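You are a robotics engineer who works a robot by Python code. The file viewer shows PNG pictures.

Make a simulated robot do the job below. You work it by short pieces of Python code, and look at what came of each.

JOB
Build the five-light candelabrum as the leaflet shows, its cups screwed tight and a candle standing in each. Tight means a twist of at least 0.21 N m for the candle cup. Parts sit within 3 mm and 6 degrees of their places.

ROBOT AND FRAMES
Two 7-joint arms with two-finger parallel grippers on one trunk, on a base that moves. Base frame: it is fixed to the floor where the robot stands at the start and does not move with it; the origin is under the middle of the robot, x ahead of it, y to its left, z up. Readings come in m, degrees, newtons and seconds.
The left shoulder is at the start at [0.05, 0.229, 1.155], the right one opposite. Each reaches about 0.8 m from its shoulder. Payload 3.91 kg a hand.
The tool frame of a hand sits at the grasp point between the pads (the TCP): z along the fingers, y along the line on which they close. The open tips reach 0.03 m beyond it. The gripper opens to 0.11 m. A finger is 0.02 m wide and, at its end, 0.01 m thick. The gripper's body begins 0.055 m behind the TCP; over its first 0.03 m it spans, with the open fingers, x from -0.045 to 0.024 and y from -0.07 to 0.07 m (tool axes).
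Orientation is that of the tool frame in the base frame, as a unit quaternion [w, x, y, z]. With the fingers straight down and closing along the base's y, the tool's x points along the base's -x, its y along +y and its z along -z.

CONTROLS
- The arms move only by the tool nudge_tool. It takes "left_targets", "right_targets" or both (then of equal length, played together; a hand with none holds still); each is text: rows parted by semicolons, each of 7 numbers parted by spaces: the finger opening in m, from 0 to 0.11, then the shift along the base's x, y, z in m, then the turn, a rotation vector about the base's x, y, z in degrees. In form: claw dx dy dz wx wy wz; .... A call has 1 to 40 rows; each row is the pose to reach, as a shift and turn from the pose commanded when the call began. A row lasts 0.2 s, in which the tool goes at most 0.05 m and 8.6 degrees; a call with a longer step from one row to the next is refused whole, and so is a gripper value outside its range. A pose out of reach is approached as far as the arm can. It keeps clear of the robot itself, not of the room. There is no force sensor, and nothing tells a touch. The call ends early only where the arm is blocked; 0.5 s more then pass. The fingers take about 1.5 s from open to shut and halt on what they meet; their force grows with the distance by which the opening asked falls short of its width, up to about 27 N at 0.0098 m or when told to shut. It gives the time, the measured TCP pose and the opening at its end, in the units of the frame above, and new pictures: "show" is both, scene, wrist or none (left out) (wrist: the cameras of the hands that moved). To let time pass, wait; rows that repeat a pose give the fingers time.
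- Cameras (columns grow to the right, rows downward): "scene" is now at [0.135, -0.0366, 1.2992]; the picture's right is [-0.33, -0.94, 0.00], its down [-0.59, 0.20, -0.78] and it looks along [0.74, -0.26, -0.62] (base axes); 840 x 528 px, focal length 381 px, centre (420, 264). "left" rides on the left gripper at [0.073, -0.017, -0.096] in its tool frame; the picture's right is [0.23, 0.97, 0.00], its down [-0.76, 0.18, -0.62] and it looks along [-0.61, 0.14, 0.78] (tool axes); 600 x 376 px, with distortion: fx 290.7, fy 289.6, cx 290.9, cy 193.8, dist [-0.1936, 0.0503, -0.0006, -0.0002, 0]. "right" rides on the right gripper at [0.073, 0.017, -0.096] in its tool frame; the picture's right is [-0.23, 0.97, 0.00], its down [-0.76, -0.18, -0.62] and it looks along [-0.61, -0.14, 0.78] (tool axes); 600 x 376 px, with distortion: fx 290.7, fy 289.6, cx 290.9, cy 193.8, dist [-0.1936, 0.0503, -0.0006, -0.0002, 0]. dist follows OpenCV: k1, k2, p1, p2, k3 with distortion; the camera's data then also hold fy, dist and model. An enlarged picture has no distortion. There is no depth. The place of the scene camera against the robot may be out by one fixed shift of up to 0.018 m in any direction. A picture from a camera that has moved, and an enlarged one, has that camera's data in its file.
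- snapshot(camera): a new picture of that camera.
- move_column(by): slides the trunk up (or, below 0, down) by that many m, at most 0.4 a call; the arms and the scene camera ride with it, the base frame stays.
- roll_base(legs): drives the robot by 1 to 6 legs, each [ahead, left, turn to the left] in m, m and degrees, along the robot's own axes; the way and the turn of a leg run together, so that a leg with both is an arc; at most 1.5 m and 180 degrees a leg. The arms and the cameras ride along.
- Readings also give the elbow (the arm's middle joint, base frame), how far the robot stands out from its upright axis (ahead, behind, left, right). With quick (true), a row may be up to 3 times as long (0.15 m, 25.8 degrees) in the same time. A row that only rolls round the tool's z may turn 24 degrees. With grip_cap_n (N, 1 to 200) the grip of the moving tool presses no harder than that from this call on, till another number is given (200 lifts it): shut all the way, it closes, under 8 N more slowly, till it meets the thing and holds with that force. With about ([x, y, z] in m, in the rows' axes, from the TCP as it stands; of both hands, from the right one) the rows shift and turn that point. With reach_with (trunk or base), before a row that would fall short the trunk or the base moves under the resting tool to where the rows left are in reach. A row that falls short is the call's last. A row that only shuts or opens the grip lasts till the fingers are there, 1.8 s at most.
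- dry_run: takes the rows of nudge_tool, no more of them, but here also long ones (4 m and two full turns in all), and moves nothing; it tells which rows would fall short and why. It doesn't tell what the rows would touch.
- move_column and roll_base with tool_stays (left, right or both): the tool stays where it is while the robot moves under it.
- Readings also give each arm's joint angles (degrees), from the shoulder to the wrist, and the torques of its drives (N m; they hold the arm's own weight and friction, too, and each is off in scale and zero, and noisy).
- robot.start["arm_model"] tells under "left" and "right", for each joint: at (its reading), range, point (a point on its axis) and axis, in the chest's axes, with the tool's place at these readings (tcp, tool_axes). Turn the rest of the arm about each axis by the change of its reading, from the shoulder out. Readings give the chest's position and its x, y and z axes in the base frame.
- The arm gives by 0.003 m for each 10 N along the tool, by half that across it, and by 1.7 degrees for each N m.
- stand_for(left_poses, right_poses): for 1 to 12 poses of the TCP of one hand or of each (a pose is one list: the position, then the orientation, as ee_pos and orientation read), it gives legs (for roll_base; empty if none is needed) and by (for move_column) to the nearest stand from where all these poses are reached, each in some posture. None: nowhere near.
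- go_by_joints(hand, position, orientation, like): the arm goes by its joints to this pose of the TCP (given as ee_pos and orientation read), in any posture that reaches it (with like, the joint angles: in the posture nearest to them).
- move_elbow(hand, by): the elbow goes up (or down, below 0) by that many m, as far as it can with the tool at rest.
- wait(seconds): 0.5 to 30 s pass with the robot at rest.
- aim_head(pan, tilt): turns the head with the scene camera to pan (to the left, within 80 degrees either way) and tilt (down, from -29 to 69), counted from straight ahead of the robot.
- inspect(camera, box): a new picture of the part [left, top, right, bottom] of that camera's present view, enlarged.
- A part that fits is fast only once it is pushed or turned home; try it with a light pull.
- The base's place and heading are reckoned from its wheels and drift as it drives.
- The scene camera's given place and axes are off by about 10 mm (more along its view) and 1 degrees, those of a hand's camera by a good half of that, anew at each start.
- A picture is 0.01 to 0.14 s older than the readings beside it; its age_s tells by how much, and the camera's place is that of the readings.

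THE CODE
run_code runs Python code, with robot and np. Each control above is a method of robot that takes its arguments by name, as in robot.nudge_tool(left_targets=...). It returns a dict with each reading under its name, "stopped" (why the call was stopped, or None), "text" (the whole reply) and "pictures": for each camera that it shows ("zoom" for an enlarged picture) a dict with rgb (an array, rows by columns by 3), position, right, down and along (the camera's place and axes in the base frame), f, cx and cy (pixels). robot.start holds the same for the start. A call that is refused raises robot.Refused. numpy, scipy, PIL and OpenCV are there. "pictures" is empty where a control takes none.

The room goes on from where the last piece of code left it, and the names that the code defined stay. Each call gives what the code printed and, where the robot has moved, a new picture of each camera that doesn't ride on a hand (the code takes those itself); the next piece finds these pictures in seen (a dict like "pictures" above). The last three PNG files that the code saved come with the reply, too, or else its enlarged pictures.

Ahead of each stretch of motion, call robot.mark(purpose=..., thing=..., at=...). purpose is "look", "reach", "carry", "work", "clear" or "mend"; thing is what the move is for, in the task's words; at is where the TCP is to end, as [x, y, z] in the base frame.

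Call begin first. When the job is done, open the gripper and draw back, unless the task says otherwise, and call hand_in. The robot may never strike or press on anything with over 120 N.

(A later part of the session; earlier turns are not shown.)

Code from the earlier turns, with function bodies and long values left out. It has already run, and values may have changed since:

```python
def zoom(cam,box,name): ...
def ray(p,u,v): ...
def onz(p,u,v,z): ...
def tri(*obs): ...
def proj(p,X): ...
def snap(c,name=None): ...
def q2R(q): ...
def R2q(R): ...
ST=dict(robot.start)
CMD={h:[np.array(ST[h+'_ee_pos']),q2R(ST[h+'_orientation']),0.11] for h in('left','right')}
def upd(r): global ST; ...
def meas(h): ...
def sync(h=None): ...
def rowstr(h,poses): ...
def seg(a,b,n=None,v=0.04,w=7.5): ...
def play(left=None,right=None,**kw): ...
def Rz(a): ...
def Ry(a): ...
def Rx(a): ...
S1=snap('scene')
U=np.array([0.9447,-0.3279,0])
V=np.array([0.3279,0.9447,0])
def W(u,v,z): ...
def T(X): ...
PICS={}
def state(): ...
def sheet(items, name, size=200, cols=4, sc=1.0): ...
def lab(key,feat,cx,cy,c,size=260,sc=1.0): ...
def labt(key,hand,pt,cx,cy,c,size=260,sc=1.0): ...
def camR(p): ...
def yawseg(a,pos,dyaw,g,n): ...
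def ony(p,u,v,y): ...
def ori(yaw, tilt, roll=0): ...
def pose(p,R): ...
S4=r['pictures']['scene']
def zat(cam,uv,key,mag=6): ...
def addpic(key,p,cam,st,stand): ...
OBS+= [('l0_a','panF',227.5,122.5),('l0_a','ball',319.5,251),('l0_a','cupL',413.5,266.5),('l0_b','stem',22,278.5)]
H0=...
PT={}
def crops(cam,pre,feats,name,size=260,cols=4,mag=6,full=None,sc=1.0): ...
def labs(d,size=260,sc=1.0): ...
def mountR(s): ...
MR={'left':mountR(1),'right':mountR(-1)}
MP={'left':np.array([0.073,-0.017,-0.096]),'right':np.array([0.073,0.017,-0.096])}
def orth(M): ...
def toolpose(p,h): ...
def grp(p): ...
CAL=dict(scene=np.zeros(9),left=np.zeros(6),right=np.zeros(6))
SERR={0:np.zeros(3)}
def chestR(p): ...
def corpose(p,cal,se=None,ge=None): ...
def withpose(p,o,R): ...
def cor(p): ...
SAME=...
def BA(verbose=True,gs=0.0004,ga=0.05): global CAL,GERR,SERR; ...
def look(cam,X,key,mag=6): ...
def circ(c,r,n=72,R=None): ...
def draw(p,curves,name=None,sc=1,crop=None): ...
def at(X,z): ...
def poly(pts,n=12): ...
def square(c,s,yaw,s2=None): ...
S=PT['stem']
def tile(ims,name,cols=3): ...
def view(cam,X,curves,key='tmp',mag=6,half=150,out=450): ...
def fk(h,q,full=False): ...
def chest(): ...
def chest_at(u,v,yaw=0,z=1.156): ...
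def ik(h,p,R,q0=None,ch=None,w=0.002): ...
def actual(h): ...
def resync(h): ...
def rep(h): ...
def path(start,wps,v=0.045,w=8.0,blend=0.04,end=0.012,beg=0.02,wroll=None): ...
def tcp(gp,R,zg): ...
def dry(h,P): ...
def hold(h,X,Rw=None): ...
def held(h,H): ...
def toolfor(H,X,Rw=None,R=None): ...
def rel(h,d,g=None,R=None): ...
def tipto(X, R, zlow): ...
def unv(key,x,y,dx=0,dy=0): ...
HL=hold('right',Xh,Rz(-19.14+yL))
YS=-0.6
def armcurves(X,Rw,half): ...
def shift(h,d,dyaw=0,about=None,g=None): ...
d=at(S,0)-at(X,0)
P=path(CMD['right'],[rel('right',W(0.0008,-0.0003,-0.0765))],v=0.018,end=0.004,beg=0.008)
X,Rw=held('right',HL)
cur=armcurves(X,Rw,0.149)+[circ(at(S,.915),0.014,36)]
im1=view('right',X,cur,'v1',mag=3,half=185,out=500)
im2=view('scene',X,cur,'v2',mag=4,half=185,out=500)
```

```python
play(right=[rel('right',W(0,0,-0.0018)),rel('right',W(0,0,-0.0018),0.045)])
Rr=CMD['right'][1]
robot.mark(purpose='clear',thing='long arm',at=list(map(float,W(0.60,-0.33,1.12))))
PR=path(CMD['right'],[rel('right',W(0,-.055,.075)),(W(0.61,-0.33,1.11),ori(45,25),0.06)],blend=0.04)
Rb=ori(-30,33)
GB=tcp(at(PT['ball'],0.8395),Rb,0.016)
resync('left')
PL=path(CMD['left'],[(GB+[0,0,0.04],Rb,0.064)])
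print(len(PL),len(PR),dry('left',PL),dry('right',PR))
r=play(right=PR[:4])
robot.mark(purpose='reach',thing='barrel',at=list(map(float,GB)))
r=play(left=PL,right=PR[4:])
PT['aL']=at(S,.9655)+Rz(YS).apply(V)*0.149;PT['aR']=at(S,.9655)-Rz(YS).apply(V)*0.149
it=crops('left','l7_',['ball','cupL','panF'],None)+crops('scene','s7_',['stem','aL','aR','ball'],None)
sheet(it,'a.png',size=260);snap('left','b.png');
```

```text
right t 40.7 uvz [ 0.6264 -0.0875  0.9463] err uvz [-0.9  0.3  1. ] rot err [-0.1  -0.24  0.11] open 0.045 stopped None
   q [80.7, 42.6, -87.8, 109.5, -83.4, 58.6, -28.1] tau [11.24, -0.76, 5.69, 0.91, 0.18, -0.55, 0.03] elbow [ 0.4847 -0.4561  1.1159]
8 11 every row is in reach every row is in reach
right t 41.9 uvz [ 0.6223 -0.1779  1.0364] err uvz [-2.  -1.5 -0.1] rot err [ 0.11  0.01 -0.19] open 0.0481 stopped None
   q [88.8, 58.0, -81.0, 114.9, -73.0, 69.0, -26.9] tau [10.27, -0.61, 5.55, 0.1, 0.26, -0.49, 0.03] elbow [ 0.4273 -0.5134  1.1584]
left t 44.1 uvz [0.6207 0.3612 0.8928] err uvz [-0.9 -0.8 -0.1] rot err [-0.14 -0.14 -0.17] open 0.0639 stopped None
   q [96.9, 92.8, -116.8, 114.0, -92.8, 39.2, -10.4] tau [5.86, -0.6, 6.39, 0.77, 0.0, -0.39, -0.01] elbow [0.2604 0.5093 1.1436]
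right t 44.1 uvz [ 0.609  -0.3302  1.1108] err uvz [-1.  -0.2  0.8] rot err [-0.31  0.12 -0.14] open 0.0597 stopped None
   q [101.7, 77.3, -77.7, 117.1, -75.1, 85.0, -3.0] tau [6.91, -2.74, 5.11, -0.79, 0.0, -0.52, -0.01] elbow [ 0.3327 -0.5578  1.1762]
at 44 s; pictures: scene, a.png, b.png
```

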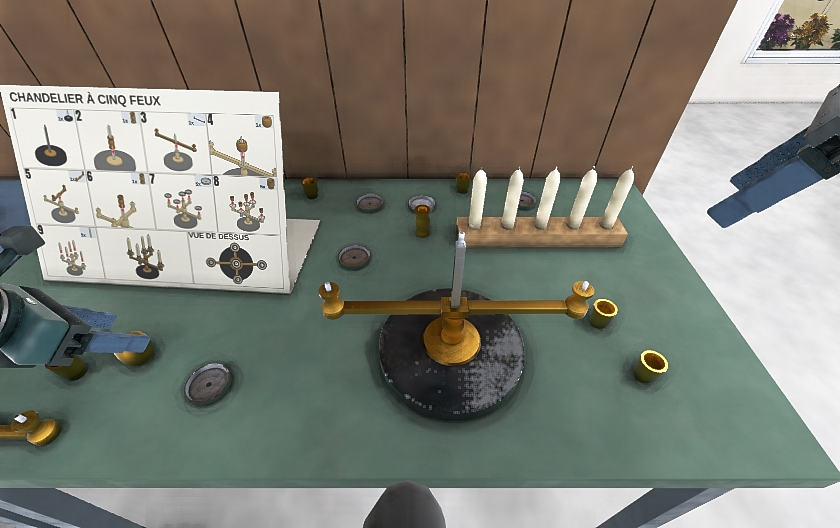

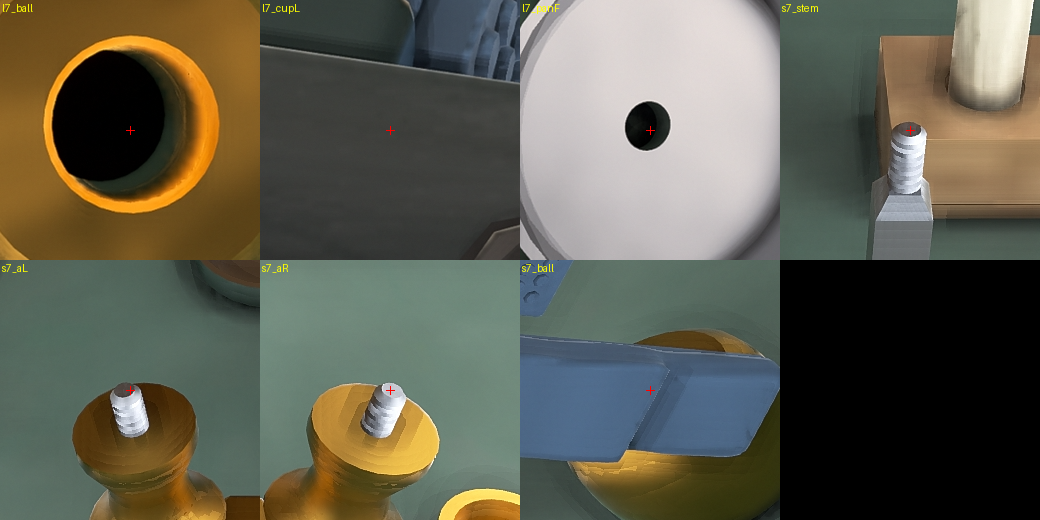

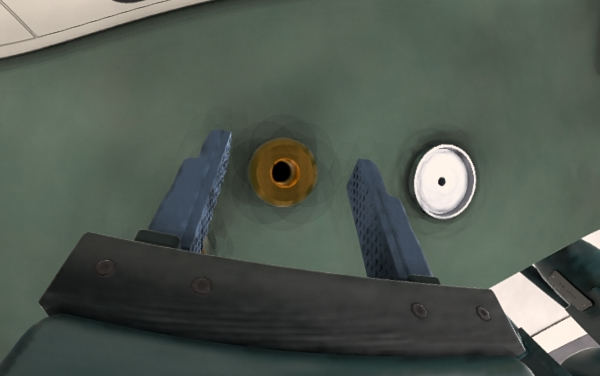

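```python
labs({'l7_ball':(131.5,124.5),'l7_panF':(647.5,126),'s7_stem':(909,130),'s7_aL':(124,391),'s7_aR':(391,390)})
H0['aL']=H0['aR']=.9655
def lastobs(key,f): return [o[2:] for o in OBS if o[0]==key and o[1]==f][-1]
Xb=onz(cor(PICS['l7_ball']),*lastobs('l7_ball','ball'),0.855)
GB=tcp(at(Xb,0.8395),Rb,0.016)
P=path(CMD['left'],[(GB,Rb,0.06)],end=0.007,beg=0.012);P.append((P[-1][0],Rb,0.0))
play(left=P,grip_cap_n=20)
a,R=actual('left');loc=R.inv().apply(Xb-a);print(loc);loc[1]=0
HBa=(loc,R.inv())
Rt=ori(-65,33)
tg,_=toolfor(HBa,at(S,1.0404+0.035+0.010),R=Rt)
p0=CMD['left'][0]
P=path(CMD['left'],[(p0+W(0,-.02,.13),ori(-33,33),0),(tg+W(0,.13,.01),ori(-57,33),0),(tg,Rt,0)],blend=0.06)
print(len(P),dry('left',P))
robot.mark(purpose='carry',thing='barrel',at=list(map(float,tg-[0,0,.124])))
r=play(left=P)
X,Rw=held('left',HBa);M=Rw.as_matrix();print('held top',T(X),Rw.apply([0,0,1]))
cur=[circ(X,0.016,48,M),circ(X,0.008,36,M),circ(X-M[:,2]*0.035,0.0075,36,M),circ(PT['stem'],0.002,12)]
im1=view('left',X,cur,'v1',mag=3,half=185,out=500)
im2=view('scene',X-[0,0,.03],cur,'v2',mag=3.5,half=185,out=500)
tile([im1,im2],'a.png',2)
```

```text
left t 46.8 uvz [0.6233 0.3631 0.8526] err uvz [ 1.3  1.4 -0.3] rot err [-0.08 -0.25 -0.13] open 0.039 stopped None
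   q [91.9, 89.0, -119.9, 110.4, -94.5, 31.0, -9.9] tau [5.85, 0.11, 5.98, 0.45, 0.07, -0.39, -0.06] elbow [0.2789 0.5074 1.1482]
[0.0083 0.0018 0.0025]
15 every row is in reach
left t 50.4 uvz [ 0.6261 -0.073   1.0831] err uvz [ 0.8 -0.4  0.1] rot err [ 0.14  0.3  -0.07] open 0.039 stopped None
   q [111.9, 26.3, -97.8, 109.9, -82.0, 54.5, 21.0] tau [12.42, 2.0, 7.94, -2.19, -0.22, -0.76, -0.07] elbow [0.5224 0.3149 1.2614]
held top [ 0.6296 -0.0805  1.0855] [ 0.0055 -0.0084  0.9999]
at 50 s; pictures: scene, a.png
```

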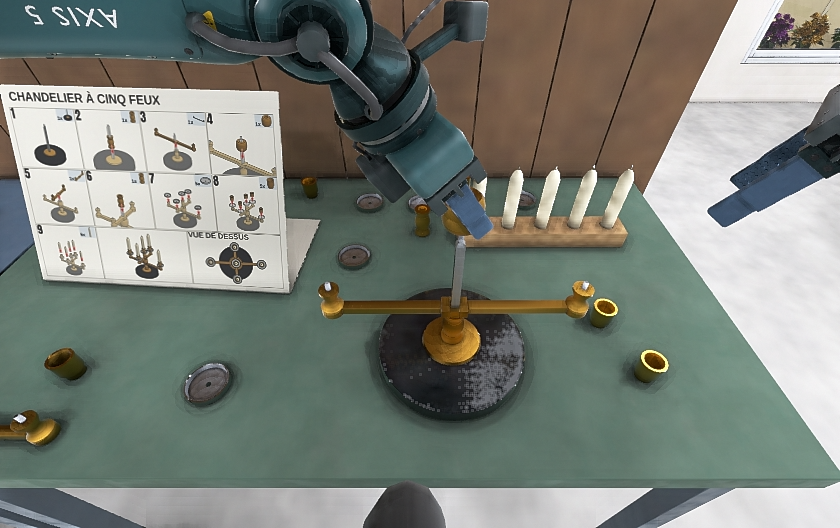

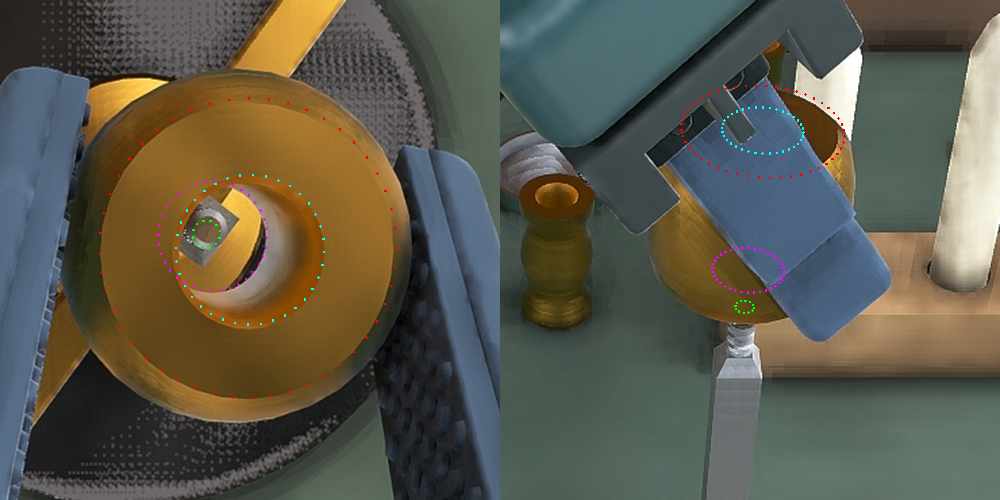

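```python
P=[rel('left',W(-0.0004,0,-z)) for z in(0.005,0.012,0.020,0.028,0.038,0.052,0.07,0.088,0.103,0.113,0.119,0.123)]
r=play(left=P)
X,Rw=held('left',HBa);M=Rw.as_matrix();print('held top',T(X),Rw.apply([0,0,1]))
cur=[circ(X,0.016,48,M),circ(X,0.008,36,M),circ(X-M[:,2]*0.035,0.016,36,M),circ(PT['stem'],0.002,12)]
im1=view('left',X,cur,'v1',mag=3,half=185,out=500)
im2=view('scene',X-[0,0,.01],cur,'v2',mag=3.5,half=185,out=500)
tile([im1,im2],'a.png',2)
```

```text
left t 53.1 uvz [ 0.6271 -0.0731  0.9611] err uvz [ 2.1 -0.5  1.1] rot err [-0.05 -0.09 -0.07] open 0.039 stopped None
   q [101.5, 24.5, -109.2, 112.2, -102.2, 42.8, 30.0] tau [11.8, 0.78, 6.46, -0.56, -0.05, -0.31, -0.08] elbow [0.5433 0.3061 1.2088]
held top [ 0.6306 -0.0806  0.9635] [ 0.0001 -0.0031  1.    ]
at 53 s; pictures: scene, a.png
```

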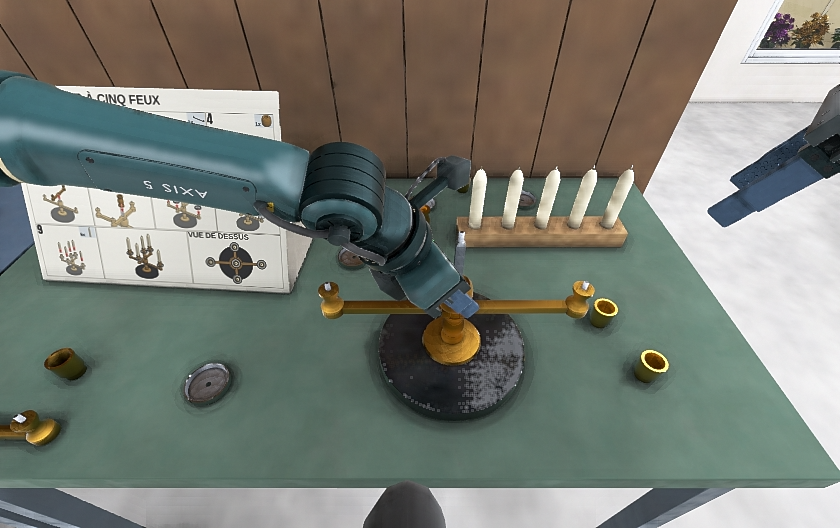

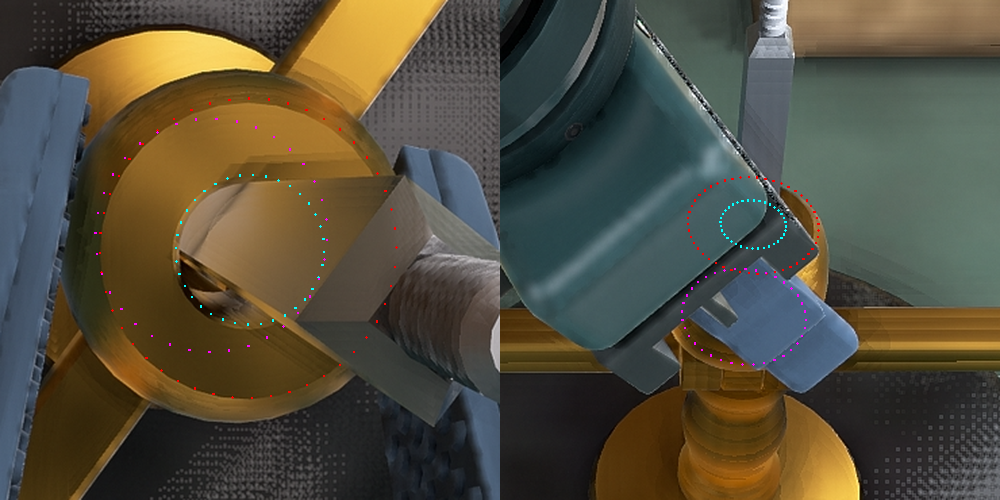

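```python
robot.mark(purpose='clear',thing='barrel',at=list(map(float,CMD['left'][0]+W(-.025,.055,.075))))
play(left=[rel('left',W(0,0,-0.0005)),rel('left',W(0,0,-0.0005),0.06)])
yS=np.degrees(np.arctan2(*(T(PT['sS1']-PT['sS2'])[[1,0]])))-180;print(yS)
RS=ori(yS,25)
GS=tipto(PT['hubS'],RS,0.8215)
robot.mark(purpose='reach',thing='short arm',at=list(map(float,GS)))
P=path(CMD['left'],[rel('left',W(-.025,.06,.08)),(W(.55,.36,1.02),ori(-84,27),0.05),(GS+[0,0,0.035],RS,0.05)],blend=0.05)
print(len(P),dry('left',P),ik('left',GS,RS))
r=play(left=P)
Hs=PT['hubS']
im1=view('left',Hs,[square(Hs,0.032,yS,0.024),square(Hs,0.011,yS),square(Hs,0.16,yS,0.013)],'v1',mag=2.5,half=185,out=600)
im2=view('scene',at(S,.95),[circ(at(S,.961),0.016,48),circ(PT['stem'],0.002,12)],'v2',mag=3.5,half=185,out=600)
tile([im1,im2],'a.png',2)
```

```text
left t 53.8 uvz [ 0.6252 -0.0725  0.9605] err uvz [0.3 0.1 1. ] rot err [-0.12 -0.2  -0.04] open 0.06 stopped None
   q [101.4, 24.7, -109.2, 112.5, -102.5, 42.7, 30.2] tau [12.32, 1.28, 6.71, -0.58, -0.06, -0.34, -0.08] elbow [0.5406 0.3063 1.2057]
-90.60206545482345
18 every row is in reach (array([  95.,   93., -120.,   79.,  -60.,   74., -113.]), 0.0, 0.0, array([0.262, 0.509, 1.146]))
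left t 57.9 uvz [0.5239 0.5161 0.8875] err uvz [ 1.1  2.  -0.4] rot err [-0.02  0.01 -0.05] open 0.0507 stopped None
   q [98.7, 95.2, -115.0, 81.1, -63.6, 81.1, -109.7] tau [4.64, -2.01, 6.18, -0.12, 0.28, 0.1, -0.02] elbow [0.2495 0.5056 1.1416]
at 58 s; pictures: scene, a.png
```

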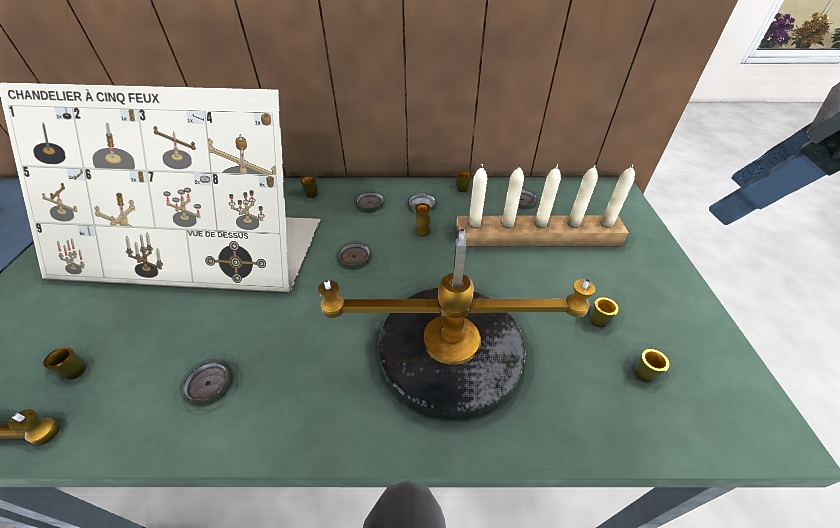

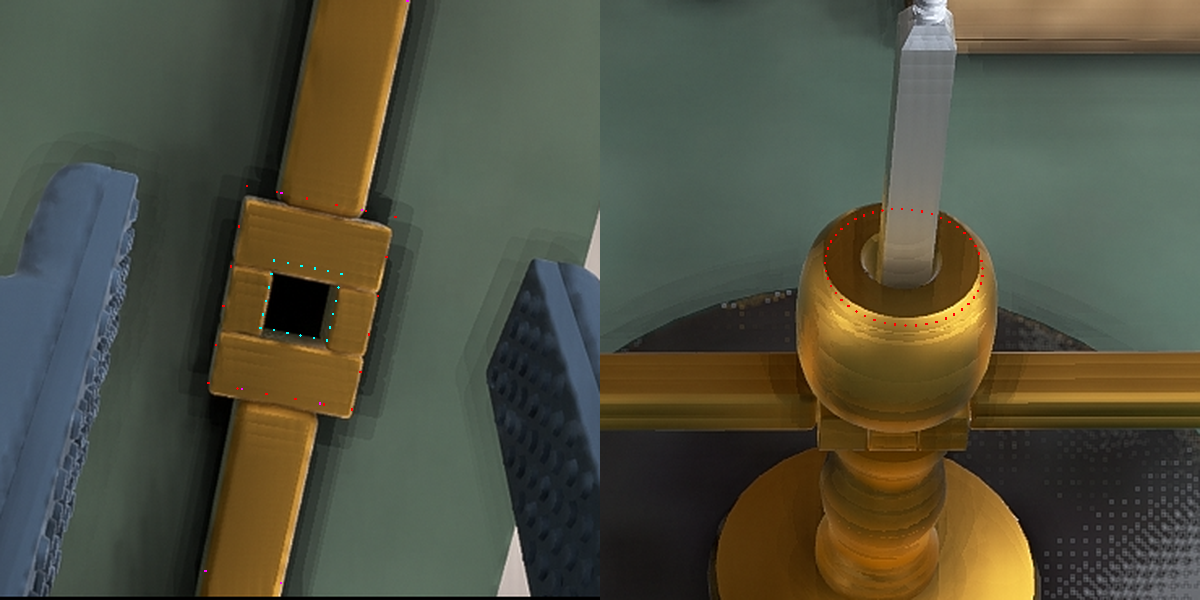

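```python
def keep(key,new,f,x,y,dx=0,dy=0):
    PICS[new]=PICS[key];u,v=unv(key,x,y,dx,dy);OBS.append((new,f,u,v));return u,v
uv=keep('v1','l8_hubS','hubS',299,309)
BA(False,gs=0.0006,ga=0.08)
Xs=onz(cor(PICS['l8_hubS']),*uv,0.831);print(T(Xs),T(PT['hubS']),T(PT['stem']));S=PT['stem']
GS=tipto(Xs+W(0,0.002,0),RS,0.8218)
err=actual('left')[0]-CMD['left'][0]
P=path(CMD['left'],[(GS-0.5*err,RS,0.042)],end=0.006,beg=0.012);P.append((P[-1][0],RS,0.0))
play(left=P,grip_cap_n=200)
HS=hold('left',Xs,Rz(-19.14+yS));print(HS[0]);HS[0][1]=0
a,R=actual('left');print('low corner',T(a+R.apply([-.01,0,.03])))
tg,Rt=toolfor(HS,at(S,1.0404+0.011+0.009),Rz(-19.14+YS))
p0=CMD['left'][0]
P=path(CMD['left'],[(p0+W(0,-.02,.14),ori(yS+5,25),0),(tg+W(-.02,.2,.02),Rz(-25)*Rt,0),(tg+W(0,.04,.008),Rt,0),(tg,Rt,0)],blend=0.05,beg=0.01)
print(len(P),dry('left',P),ik('left',tg,Rt))
robot.mark(purpose='carry',thing='short arm',at=list(map(float,tg-[0,0,.087])))
r=play(left=P)
X,Rw=held('left',HS);print('hub',T(X),(Rz(19.14)*Rw).as_euler('zyx',degrees=True))
cur=armcurves(X,Rw,0.0947)
im1=view('left',X,cur,'v1',mag=4,half=185,out=500)
im2=view('scene',X+Rw.apply([-.05,0,0]),cur,'v2',mag=2.5,half=185,out=500)
tile([im1,im2],'a.png',2)
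```

```text
cost 31.4666367375141 n 138 tip [-0.2375  0.5015 -0.0371]
scene [ 1.7326  1.3274 -3.2255] [ 0.2344 -0.1765  0.1049] [ 0.224  -1.4002  1.1545] sd [3.3561 4.3121 4.1842] [0.1092 0.0888 0.0572]
left [-1.0778 -2.8722 -2.5437] [ 0.1548  0.142  -0.1534] [] sd [0.4176 0.5418 0.7359] [0.1256 0.1141 0.0933]
right [-0.2471 -0.1101 -0.2793] [-0.1014 -0.0209 -0.0435] [] sd [0.2811 0.5397 0.7674] [0.1354 0.0817 0.0747]
stand {0: (array([-2.175 , -2.3152]), np.float64(-0.37970751621870197)), 1: (array([0., 0.]), np.float64(0.0))}
worst [('s1_hubL', 'hubL', array([0.9, 0.3])), ('l0_b', 'stem', array([0.6, 0.6])), ('s1_pan3', 'pan3', array([-0.5,  0.2])), ('l0_a', 'ball', array([-0.3,  0.4])), ('l0_a', 'panF', array([-0.2,  0.5])), ('s1_rf', 'tool', array([-0.3, -0.4])), ('s1_cupL', 'cupL', array([-0.4, -0.2])), ('s1_rf', 'tool', array([-0.1, -0.4]))]
[0.5228 0.5118 0.831 ] [0.523  0.5111 0.8308] [ 0.6292 -0.0804  1.0407]
left t 59.8 uvz [0.5233 0.5152 0.8536] err uvz [ 1.  -1.2  0.2] rot err [-0.2   0.16 -0.07] open 0.0239 stopped None
   q [94.7, 92.7, -118.7, 78.6, -60.1, 75.0, -113.6] tau [4.74, -1.05, 5.47, -0.71, 0.28, 0.05, -0.09] elbow [0.2629 0.509  1.1413]
[-0.0065  0.0004  0.0219]
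low corner [0.5232 0.5115 0.8222]
20 every row is in reach (array([ 128.,    5., -109.,  102.,  -80.,   70.,   93.]), 0.0, 0.0, array([0.503, 0.206, 1.34 ]))
left t 64.4 uvz [ 0.6255 -0.0829  1.0819] err uvz [-0.2 -2.7 -1.1] rot err [ 0.07  0.21 -0.25] open 0.0239 stopped None
   q [116.4, 7.8, -97.6, 102.2, -90.3, 82.2, 94.1] tau [12.94, 4.61, 7.64, -2.78, -0.67, -0.03, -0.14] elbow [0.5319 0.2196 1.2904]
hub [ 0.6289 -0.083   1.0593] [-0.8496  0.2064  0.0716]
at 64 s; pictures: scene, a.png
```

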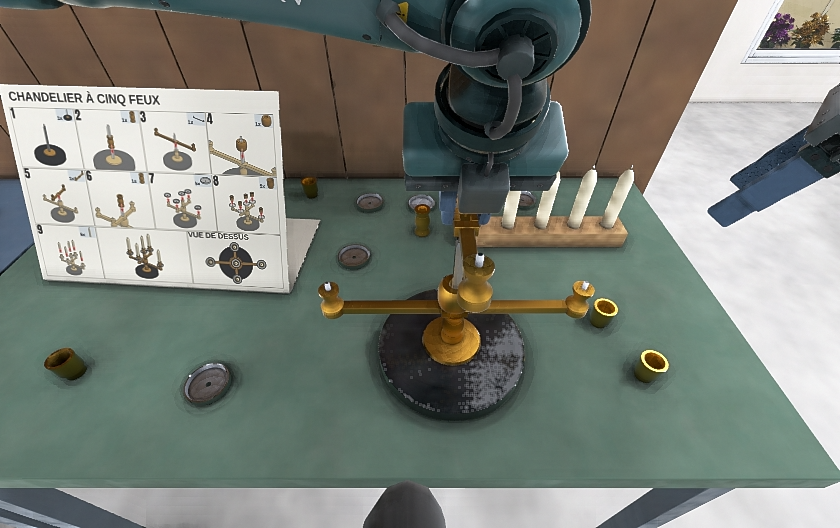

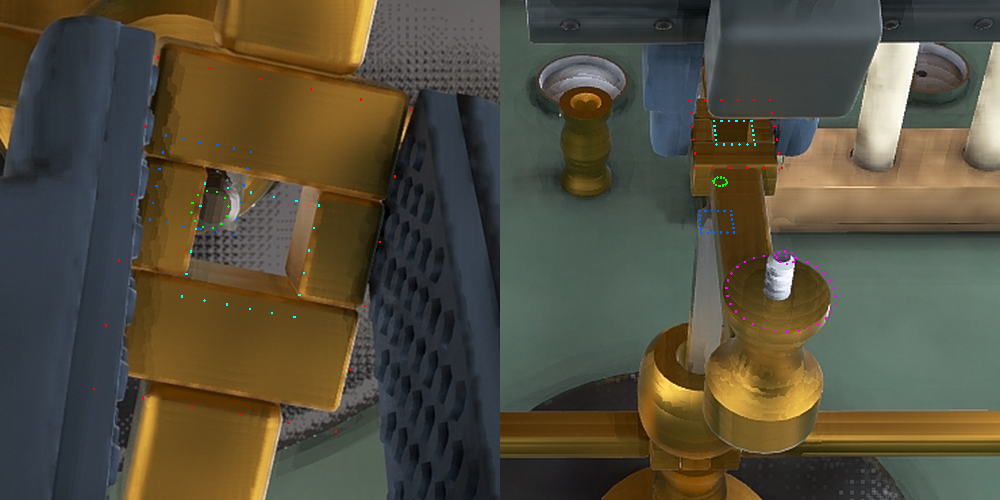

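```python
pv=cor(PICS['v1'])
Xh=onz(pv,*unv('v1',253,230),X[2]-0.001);Xt=onz(pv,*unv('v1',211,206),1.0407)
print(T(Xh),T(Xt),T(Xt-Xh)*1000)
HS=hold('left',Xh,Rw)
d=at(Xt-Xh,0)
P=[shift('left',0.7*d+[0,0,-.002],0.2,Xh),shift('left',0.7*d+[0,0,-.004],0.2,Xh)]
r=play(left=P)
X,Rw=held('left',HS);print('hub',T(X),(Rz(19.14)*Rw).as_euler('zyx',degrees=True))
cur=armcurves(X,Rw,0.0947)
im1=view('left',X,cur,'v1',mag=4,half=185,out=500)
im2=view('scene',X+Rw.apply([-.05,0,0]),cur,'v2',mag=2.5,half=185,out=500)
tile([im1,im2],'a.png',2)
```

```text
[ 0.6308 -0.083   1.0583] [ 0.6296 -0.0804  1.0407] [ -1.1636   2.6005 -17.5579]
left t 65.9 uvz [ 0.6245 -0.0794  1.0785] err uvz [-0.4 -0.9 -0.5] rot err [ 0.02  0.26 -0.02] open 0.0239 stopped None
   q [116.2, 8.2, -97.9, 102.9, -90.5, 82.2, 94.8] tau [13.61, 4.08, 7.98, -2.76, -0.57, 0.12, -0.02] elbow [0.5356 0.2177 1.2929]
hub [ 0.6297 -0.0794  1.0549] [-0.4152  0.2564  0.0158]
at 66 s; pictures: scene, a.png
```

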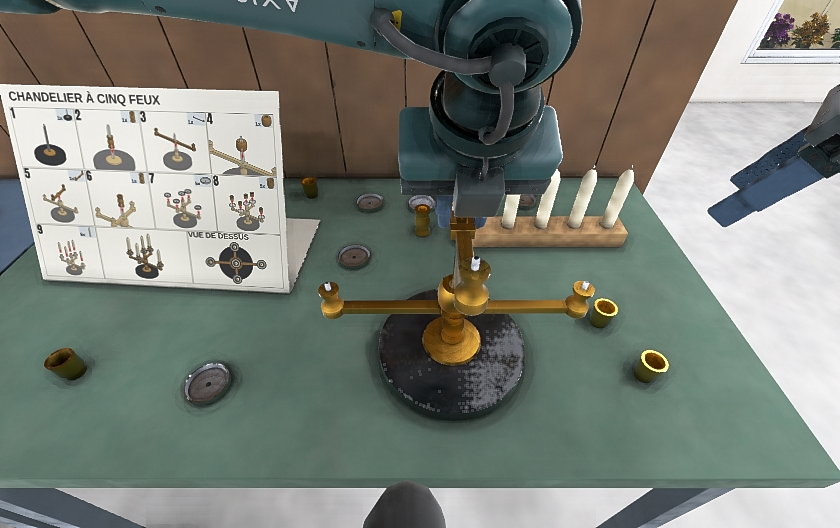

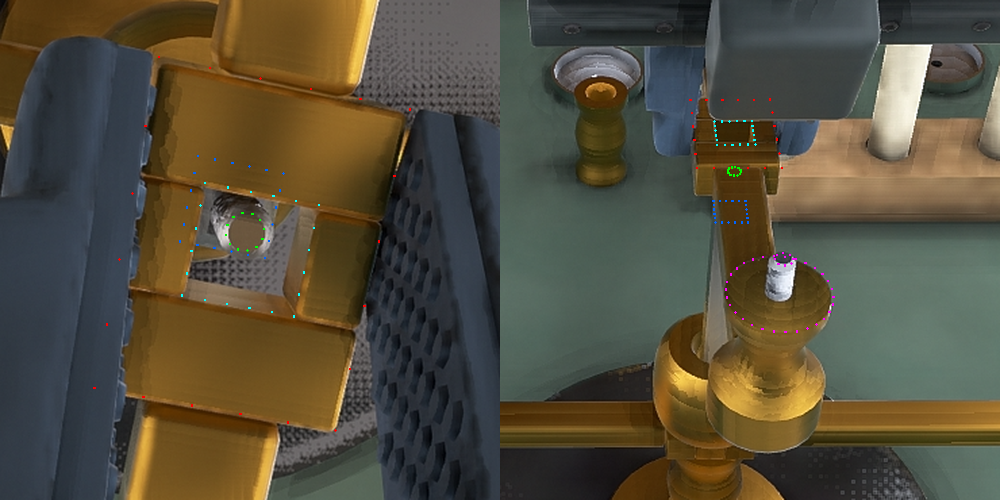

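```python
P=[rel('left',W(-0.0005,-0.0004,-z)) for z in(0.004,0.009,0.015,0.021,0.027,0.034,0.043,0.055,0.067,0.075,0.079,0.081)]
r=play(left=P)
X,Rw=held('left',HS);print('hub',T(X),(Rz(19.14)*Rw).as_euler('zyx',degrees=True))
cur=armcurves(X,Rw,0.0947)
im1=view('left',X,cur,'v1',mag=2.5,half=185,out=500)
im2=view('scene',X+Rw.apply([-.05,0,0]),cur,'v2',mag=2.5,half=185,out=500)
tile([im1,im2],'a.png',2)
```

```text
left t 68.6 uvz [ 0.6248 -0.0814  0.9978] err uvz [ 0.4 -2.6 -0.2] rot err [-0.39  0.11 -0.08] open 0.0239 stopped None
   q [108.9, 6.8, -104.8, 106.0, -100.6, 76.5, 101.5] tau [12.6, 3.53, 5.77, -1.78, -0.07, 0.88, -0.08] elbow [0.551  0.213  1.2485]
hub [ 0.6301 -0.0817  0.9742] [-0.4812  0.1056 -0.3923]
at 69 s; pictures: scene, a.png
```

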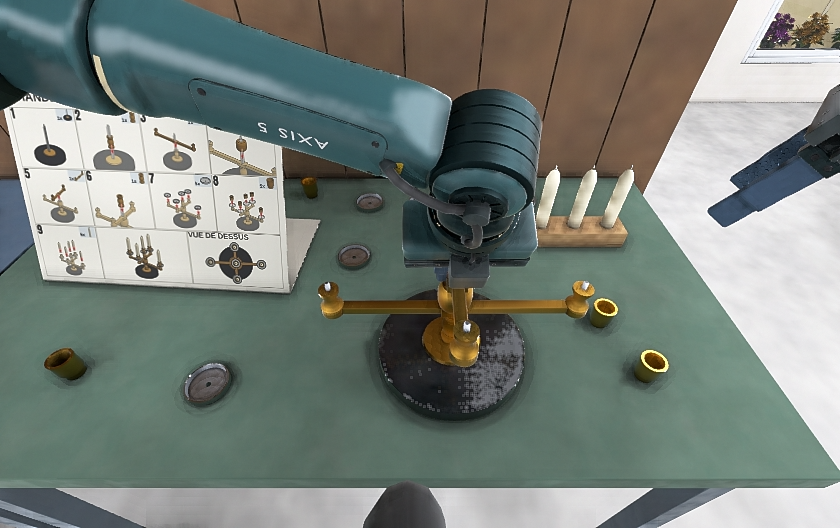

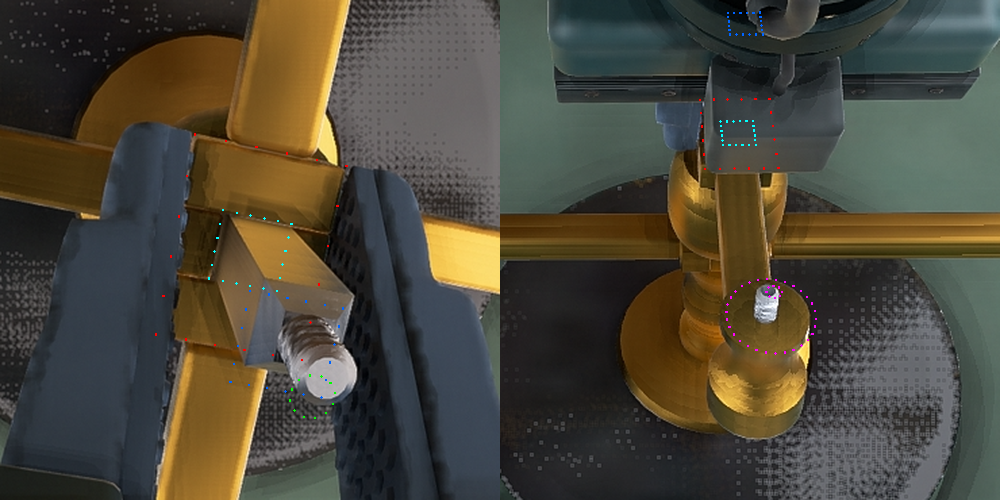

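```python
robot.mark(purpose='clear',thing='short arm',at=list(map(float,CMD['left'][0]+W(-.02,0,.10))))
play(left=[rel('left',W(0,0,-0.0003),0.046)])
R1g=ori(-35,45)
G1=tcp(at(PT['bal1'],.859),R1g,0.015)
pre1=G1-R1g.apply([0,0,0.035])+[0,0,0.01]
robot.mark(purpose='reach',thing='baluster',at=list(map(float,G1)))
P=path(CMD['left'],[rel('left',W(-.022,0,.105)),(W(.72,.04,1.10),ori(-20,35),0.055),(W(.83,.01,.98),R1g,0.055),(pre1,R1g,0.055)],blend=0.04)
print(len(P),dry('left',P),ik('left',G1,R1g))
for p,R,g in P: print(T(p),end=' ')
```

```text
left t 69.4 uvz [ 0.6236 -0.0779  0.9979] err uvz [-0.9  1.   0.2] rot err [ 0.12  0.04 -0.15] open 0.0459 stopped None
   q [109.0, 6.7, -104.9, 106.1, -100.4, 76.8, 101.4] tau [11.72, 1.76, 5.82, -1.94, -0.26, 0.08, -0.11] elbow [0.551  0.213  1.2485]
15 every row is in reach (array([  82.,    9., -108.,   52., -100.,   26.,   21.]), 0.0, 0.0, array([0.561, 0.222, 1.107]))
[ 0.6203 -0.0789  1.0173] [ 0.6135 -0.0789  1.0497] [ 0.6072 -0.0768  1.0899] [ 0.6264 -0.0546  1.1021] [ 0.6573 -0.0233  1.1014] [0.6883 0.008  1.1007] [0.719  0.0336 1.0955] [0.7485 0.0322 1.0689] [0.7776 0.0243 1.0371] [0.8068 0.0163 1.0053] [0.8326 0.0058 0.9721] [ 0.8474 -0.0074  0.9422] [ 0.8555 -0.0155  0.9245] [ 0.8601 -0.0202  0.9144] [ 0.8647 -0.0248  0.9044]
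at 69 s; pictures: scene
```

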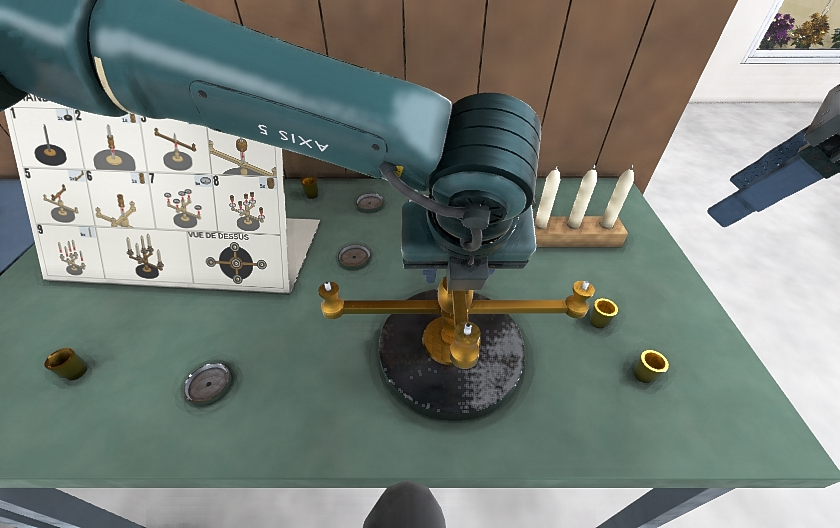

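```python
def cyl(c,r,z0,z1,n=16):
    return np.concatenate([circ(at(c,z),r,n) for z in np.linspace(z0,z1,max(2,int((z1-z0)/0.006)+1))]+[circ(at(c,z1),r/2,8),[at(c,z1)]])
def grid(a,b,c,d=0.01):
    a,b,c=map(np.asarray,(a,b,c));n=int(np.linalg.norm(b-a)/d)+2;m=int(np.linalg.norm(c-a)/d)+2
    return np.array([a+(b-a)*i+(c-a)*j for i in np.linspace(0,1,n) for j in np.linspace(0,1,m)])
Ua=Rz(YS).apply(U);Va=Rz(YS).apply(V)
PT['aN']=at(S,1.013)-Ua*0.0947;PT['aF']=at(S,1.013)+Ua*0.0947
Sc=snap('scene');Sc['cam']='scene';Sc['st']=state();S4c=dict(S4);S4c['cam']='scene';S4c['st']=PICS['s4_stem']['st'];S4c=cor(S4c);S1c=dict(S1);S1c['cam']='scene';S1c['st']=PICS['s1_stem']['st']
S1c=withpose(S1c,*corpose(S1c,CAL,SERR[0]))
for i,(a,b) in enumerate(zip([(490,169),(518,168),(548,168),(577,168),(607,168)],[(483,167),(519,167),(557,167),(595,167),(632,167)])):
    X,e=tri((S1c,*a),(S4c,*b));print('wick',T(X),e)
for i,b in enumerate([(474,227),(508,227),(542,226),(576,226),(610,226)]): print('foot',T(onz(S4c,*b,0.85)))
LF=[tri((S1c,339,109),(S4c,279,91))[0],tri((S1c,339,265),(S4c,290,292))[0],tri((S1c,139,256),(S4c,44,280))[0],onz(S4c,320,220,.821)]
print('leaflet',[T(x) for x in LF],'back edge',T(onz(S4c,400,178,.82)),'front',T(onz(S4c,300,478,.82)),T(onz(S4c,600,478,.82)))
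print('wall',T(tri((S1c,429,186),(S4c,407,176))[0]),T(tri((S1c,429,5),(S4c,402,-40))[0]),T(tri((S1c,369,186),(S4c,344,176))[0]))
print('rack',[T(onz(S4c,*b,.85)) for b in((457,217),(459,232),(627,231),(618,216))])
```

```text
wick [ 0.8964 -0.1453  0.9567] [0.0004, 0.0004]
wick [ 0.8772 -0.1995  0.9674] [0.0007, 0.0007]
wick [ 0.8747 -0.2605  0.9682] [0.0003, 0.0003]
wick [ 0.8686 -0.3183  0.9709] [0.0009, 0.0009]
wick [ 0.8727 -0.3811  0.9682] [0.0001, 0.0001]
foot [ 0.8695 -0.138   0.85  ]
foot [ 0.8685 -0.1996  0.85  ]
foot [ 0.8703 -0.2619  0.85  ]
foot [ 0.8693 -0.3236  0.85  ]
foot [ 0.8683 -0.3852  0.85  ]
leaflet [array([0.8912, 0.1586, 1.0835]), array([0.7387, 0.17  , 0.825 ]), array([0.7747, 0.5926, 0.8226]), array([0.9315, 0.1576, 0.821 ])] back edge [1.083  0.0031 0.82  ] front [0.4679 0.0994 0.82  ] [ 0.4637 -0.2363  0.82  ]
wall [ 1.0548 -0.017   0.8403] [ 0.8424 -0.0163  1.2426] [1.152  0.1481 0.7872]
rack [array([ 0.8993, -0.1095,  0.85  ]), array([ 0.8559, -0.1096,  0.85  ]), array([ 0.8538, -0.4104,  0.85  ]), array([ 0.8974, -0.4109,  0.85  ])]
at 69 s; pictures: none, as the robot has not moved
```

```python
CAND=[W(0.877,v,0.85) for v in(-0.1385,-0.2002,-0.2619,-0.3236,-0.3853)]
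ENV={}
def build_env():
    E={};S=PT['stem']
    E['stem']=np.concatenate([cyl(S,0.007,.97,1.041,6),cyl(S,0.021,.86,.975),cyl(S,0.1,.83,.842,48)])
    E['bars']=np.concatenate([np.linspace(at(PT['aL'],.927),at(PT['aR'],.927),40),np.linspace(at(PT['aN'],.974),at(PT['aF'],.974),30)])
    for k in('aL','aR','aN','aF'):
        X=PT[k];E[k]=np.concatenate([cyl(X,0.014,X[2]-.05,X[2]-.0105),cyl(X,.003,X[2]-.01,X[2],4)])
    for i,c in enumerate(CAND): E['cand%d'%i]=np.concatenate([cyl(c,0.0105,.85,.945,8),cyl(c,0.004,.945,.969,4)])
    E['rack']=grid(W(.854,-.109,.85),W(.9,-.109,.85),W(.854,-.412,.85))
    E['leaflet']=np.concatenate([grid(W(.738,.168,.825),W(.892,.157,1.085),W(.77,.595,.825)),grid(W(.738,.168,.822),W(.932,.157,.822),W(.77,.595,.822),.02)])
    E['wall']=grid(W(1.087,-.5,.82),W(1.087,.5,.82),W(1.087,-.5,1.3),.015)
    for k in('cupL','cupBL','cupB','cupR1','cupR2'): E[k]=cyl(PT[k],.016,.82,.8555)
    for k in('panF','pan2','pan3','pan4','pan5'): E[k]=cyl(PT[k],.0275,.82,.829,24)
    E['bal1']=cyl(PT['bal1'],.014,.82,.875)
    return E
ENV=build_env()
def dbox(L,lo,hi): return np.linalg.norm(np.maximum(np.maximum(np.array(lo)-L,L-np.array(hi)),0),axis=1)
def dcap(X,a,b,r):
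    ab=b-a;t=np.clip((X-a)@ab/(ab@ab+1e-12),0,1);return np.linalg.norm(X-a-t[:,None]*ab,axis=1)-r
def clear(h,P,skip=(),ch=None,q=None,load=None,show=4,sub=2,start=None):
    names=[k for k in ENV if k not in skip];X=np.concatenate([ENV[k] for k in names]);idx=np.concatenate([[i]*len(ENV[k]) for i,k in enumerate(names)])
    c,Rc=ch or chest();best={};q=ST[h+'_joint angles'] if q is None else q;qs=[]
    PP=[];prev=start or (CMD[h] if len(P)>1 else P[0])
    for x in P: PP+=seg(prev,x,n=sub);prev=x
    for j,(p,R,g) in enumerate(PP):
        if j%sub==0:
            s=ik(h,p,R,q,(c,Rc));q=s[0];qs.append(q)
            if s[1]>1: print('IK short',j//sub,s)
            pts=fk(h,q,True)[2]@Rc.T+c
        L=R.inv().apply(X-p);La=L.copy();La[:,1]=np.abs(La[:,1]);g=max(g,0.02)
        wr=p+R.apply([0,0,-.19]);cam=MP[h]-0.015*MR[h][:,2]
        D=dict(finger=np.minimum(dbox(La,[-.01,g/2,.012],[.01,g/2+.01,.03]),dbox(La,[-.011,g/2,-.055],[.011,g/2+.016,.012])),body=dbox(L,[-.026,-.072,-.118],[.026,.072,-.055]),box=dbox(L,[-.05,-.024,-.105],[-.02,.024,-.055]),
          wrist=np.minimum(dcap(L,np.array([0,0,-.14]),np.array([0,0,-.19]),.043),dcap(L,np.array([0,0,-.19]),np.array([0,0,-.191]),.055)),cam=dcap(L,cam,cam+1e-4,.026),fore=dcap(X,wr,pts[3],.045),upper=dcap(X,pts[1],pts[3],.055))
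        if load is not None: D['load']=dcap(L,load[0],load[1],load[2])
        for part,d in D.items():
            for i in np.unique(idx[d<0.04]):
                m=d[idx==i].min();k=(names[i],part)
                if k not in best or m<best[k][0]: best[k]=(m,j//sub)
    qs=np.array(qs)
    print('clear:',[(k,round(float(v[0])*1000),v[1]) for k,v in sorted(best.items(),key=lambda kv:kv[1][0])[:show]],'q end',qs[-1])
    return qs[-1]
clear('left',P+[(G1,R1g,0.05)],skip=('bal1',),show=8)
r=play(left=P)
it=crops('left','l9_',['bal1','pan4','pan3','cupB'],None)+crops('scene','s9_',['stem','aN','aF','aR'],None)
sheet(it,'a.png',size=260);snap('left','b.png');
```

```text
clear: [(('stem', 'finger'), 2, 0), (('bars', 'finger'), 22, 0), (('stem', 'body'), 25, 0), (('rack', 'finger'), 26, 15), (('aN', 'box'), 28, 0)] q end [  83.   13. -106.   60. -106.   29.   26.]
left t 72.8 uvz [ 0.8644 -0.0241  0.9051] err uvz [-0.3  0.7  0.8] rot err [-0.03  0.08 -0.09] open 0.0553 stopped None
   q [85.5, 16.3, -105.2, 66.4, -109.0, 31.2, 30.0] tau [15.54, -0.1, 6.04, -0.7, -0.19, -0.55, -0.02] elbow [0.5562 0.2651 1.1252]
out cupB [314.8388 -48.3323]
at 73 s; pictures: scene, a.png, b.png
```

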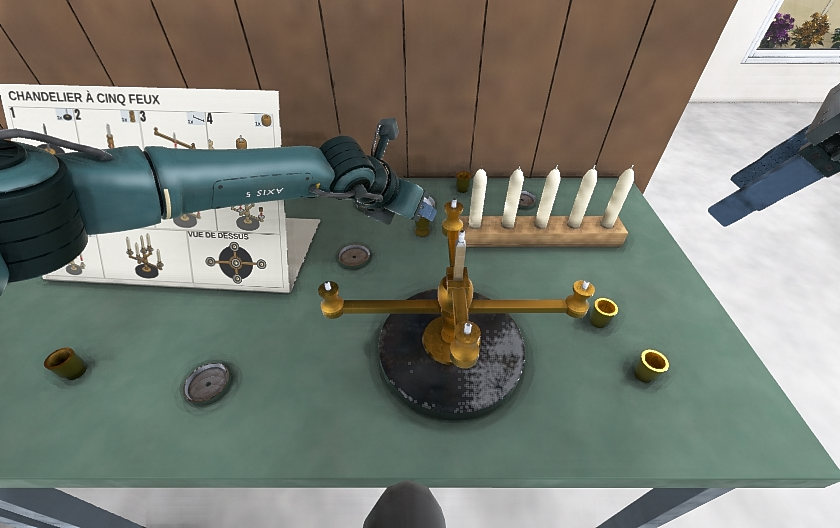

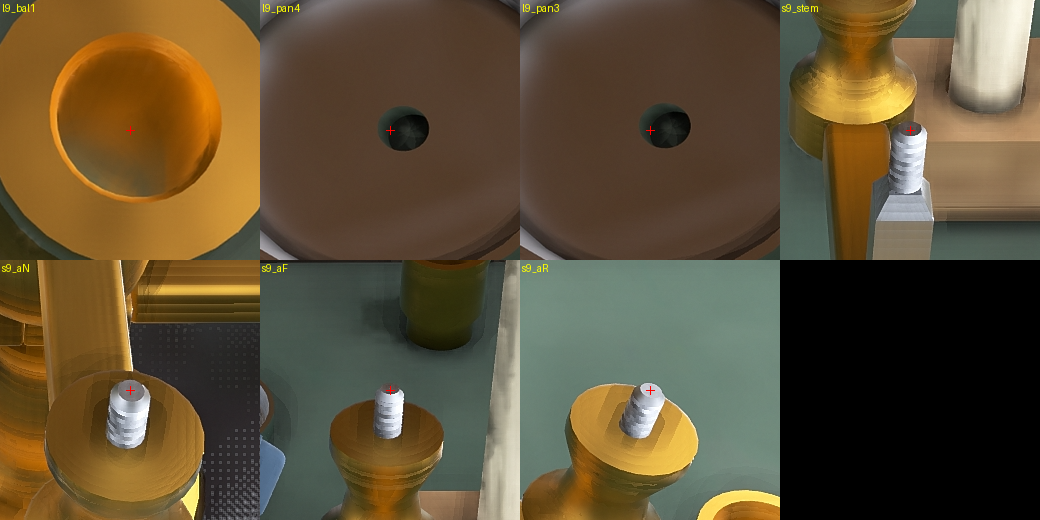

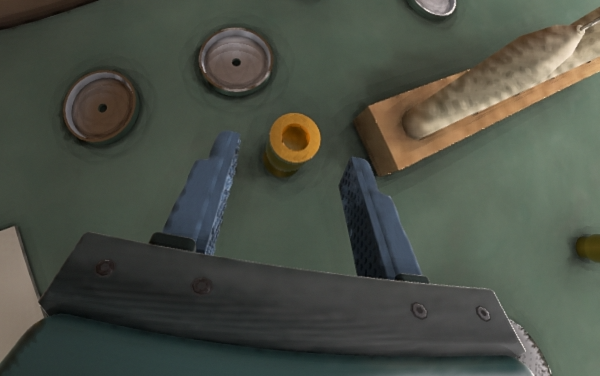

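```python
labs({'l9_bal1':(135.5,117.5),'l9_pan4':(403.5,128.5),'l9_pan3':(665,125.5),'s9_stem':(909,129.5),'s9_aN':(130,390),'s9_aF':(390,390),'s9_aR':(650,390)})
H0['aN']=H0['aF']=1.013;SAME+=[['aL','aR'],['aN','aF']]
BA(False,gs=0.0006,ga=0.08)
for k in('stem','aL','aR','aN','aF','bal1','pan3','pan4','pan5'): print(k,T(PT[k]))
S=PT['stem']
Xb=onz(cor(PICS['l9_bal1']),*lastobs('l9_bal1','bal1'),0.8748)
G1=tcp(at(Xb,.859),R1g,0.015)
err=actual('left')[0]-CMD['left'][0]
P=path(CMD['left'],[(G1-0.5*err,R1g,0.048)],end=0.008,beg=0.012);P.append((P[-1][0],R1g,0.0))
play(left=P,grip_cap_n=20)
HB1=hold('left',Xb);print(HB1[0]);HB1[0][1]=0
Rt=ori(-55,45)
tg,_=toolfor(HB1,at(S,1.0407+0.055+0.010),R=Rt)
p0=CMD['left'][0]
P=path(CMD['left'],[(p0+W(-.03,.02,.11),R1g,0),(tg+W(.09,.07,.015),ori(-48,45),0),(tg,Rt,0)],blend=0.05)
del ENV['bal1']
print(len(P),dry('left',P));clear('left',P,load=(HB1[0],HB1[0]+HB1[1].apply([0,0,-.041]),0.016))
robot.mark(purpose='carry',thing='baluster',at=list(map(float,tg-[0,0,.077])))
r=play(left=P)
X,Rw=held('left',HB1);M=Rw.as_matrix();print('held top',T(X),Rw.apply([0,0,1]))
cur=[circ(X,0.014,48,M),circ(X,0.008,36,M),circ(X-M[:,2]*0.055,0.014,48,M),circ(PT['stem'],0.002,12)]
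im1=view('left',X,cur,'v1',mag=3.5,half=185,out=500)
im2=view('scene',X-[0,0,.04],cur,'v2',mag=3.5,half=185,out=500)
tile([im1,im2],'a.png',2)
```

```text
cost 38.56909446660066 n 152 tip [-0.2846  0.5442 -0.1432]
scene [ 1.4117  1.2881 -3.1138] [ 0.2222 -0.1641  0.1202] [ 0.1532 -1.7904  1.3788] sd [3.3346 4.276  4.1436] [0.0893 0.0884 0.0564]
left [-0.9993 -2.6255 -2.8615] [ 0.1768  0.0963 -0.1216] [] sd [0.4076 0.5307 0.7218] [0.1221 0.1111 0.0849]
right [-0.1921 -0.0957 -0.3714] [-0.1318 -0.0302 -0.0345] [] sd [0.2663 0.5077 0.7448] [0.1262 0.0766 0.0718]
stand {0: (array([-2.3117, -2.2002]), np.float64(-0.39066585579032154)), 1: (array([0., 0.]), np.float64(0.0))}
worst [('l0_b', 'stem', array([0.9, 0.7])), ('s1_hubL', 'hubL', array([0.8, 0.2])), ('s4_pan3', 'pan3', array([ 0.8, -0.1])), ('s1_rf', 'tool', array([-0.5, -0.4])), ('l0_a', 'panF', array([-0.3,  0.5])), ('l0_a', 'ball', array([-0.3,  0.4])), ('s1_cupL', 'cupL', array([-0.4, -0.2])), ('s1_sL2', 'sL2', array([ 0. , -0.4]))]
stem [ 0.6292 -0.0805  1.0407]
aL [0.6301 0.0695 0.9658]
aR [ 0.6271 -0.2296  0.9658]
aN [ 0.5345 -0.0796  1.013 ]
aF [ 0.7239 -0.0818  1.013 ]
bal1 [ 0.8941 -0.0452  0.8738]
pan3 [0.9843 0.0614 0.8223]
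pan4 [0.9844 0.0612 0.8223]
pan5 [ 0.9883 -0.2547  0.8223]
left t 75.4 uvz [ 0.8843 -0.0395  0.87  ] err uvz [-1.5  0.6  0.8] rot err [-0.    0.15 -0.33] open 0.0279 stopped None
   q [80.2, 9.3, -103.7, 52.5, -102.6, 28.2, 19.3] tau [15.66, 0.21, 5.14, -0.54, -0.04, -0.55, -0.13] elbow [0.5595 0.2244 1.1008]
[ 0.0118 -0.0007  0.0049]
12 every row is in reach
clear: [(('stem', 'load'), 8, 11), (('stem', 'finger'), 32, 11), (('aF', 'body'), 36, 3)] q end [ 110.   32.  -95.  120. -102.   51.   44.]
left t 78.3 uvz [ 0.6205 -0.071   1.1009] err uvz [-1.9 -0.2  0. ] rot err [-0.25 -0.12 -0.07] open 0.0279 stopped None
   q [110.9, 31.1, -95.4, 120.2, -102.3, 50.0, 45.5] tau [10.92, 0.91, 7.1, -2.38, -0.32, -0.63, -0.13] elbow [0.516  0.3383 1.2511]
held top [ 0.6273 -0.0807  1.1058] [-0.0025  0.0065  1.    ]
at 78 s; pictures: scene, a.png
```

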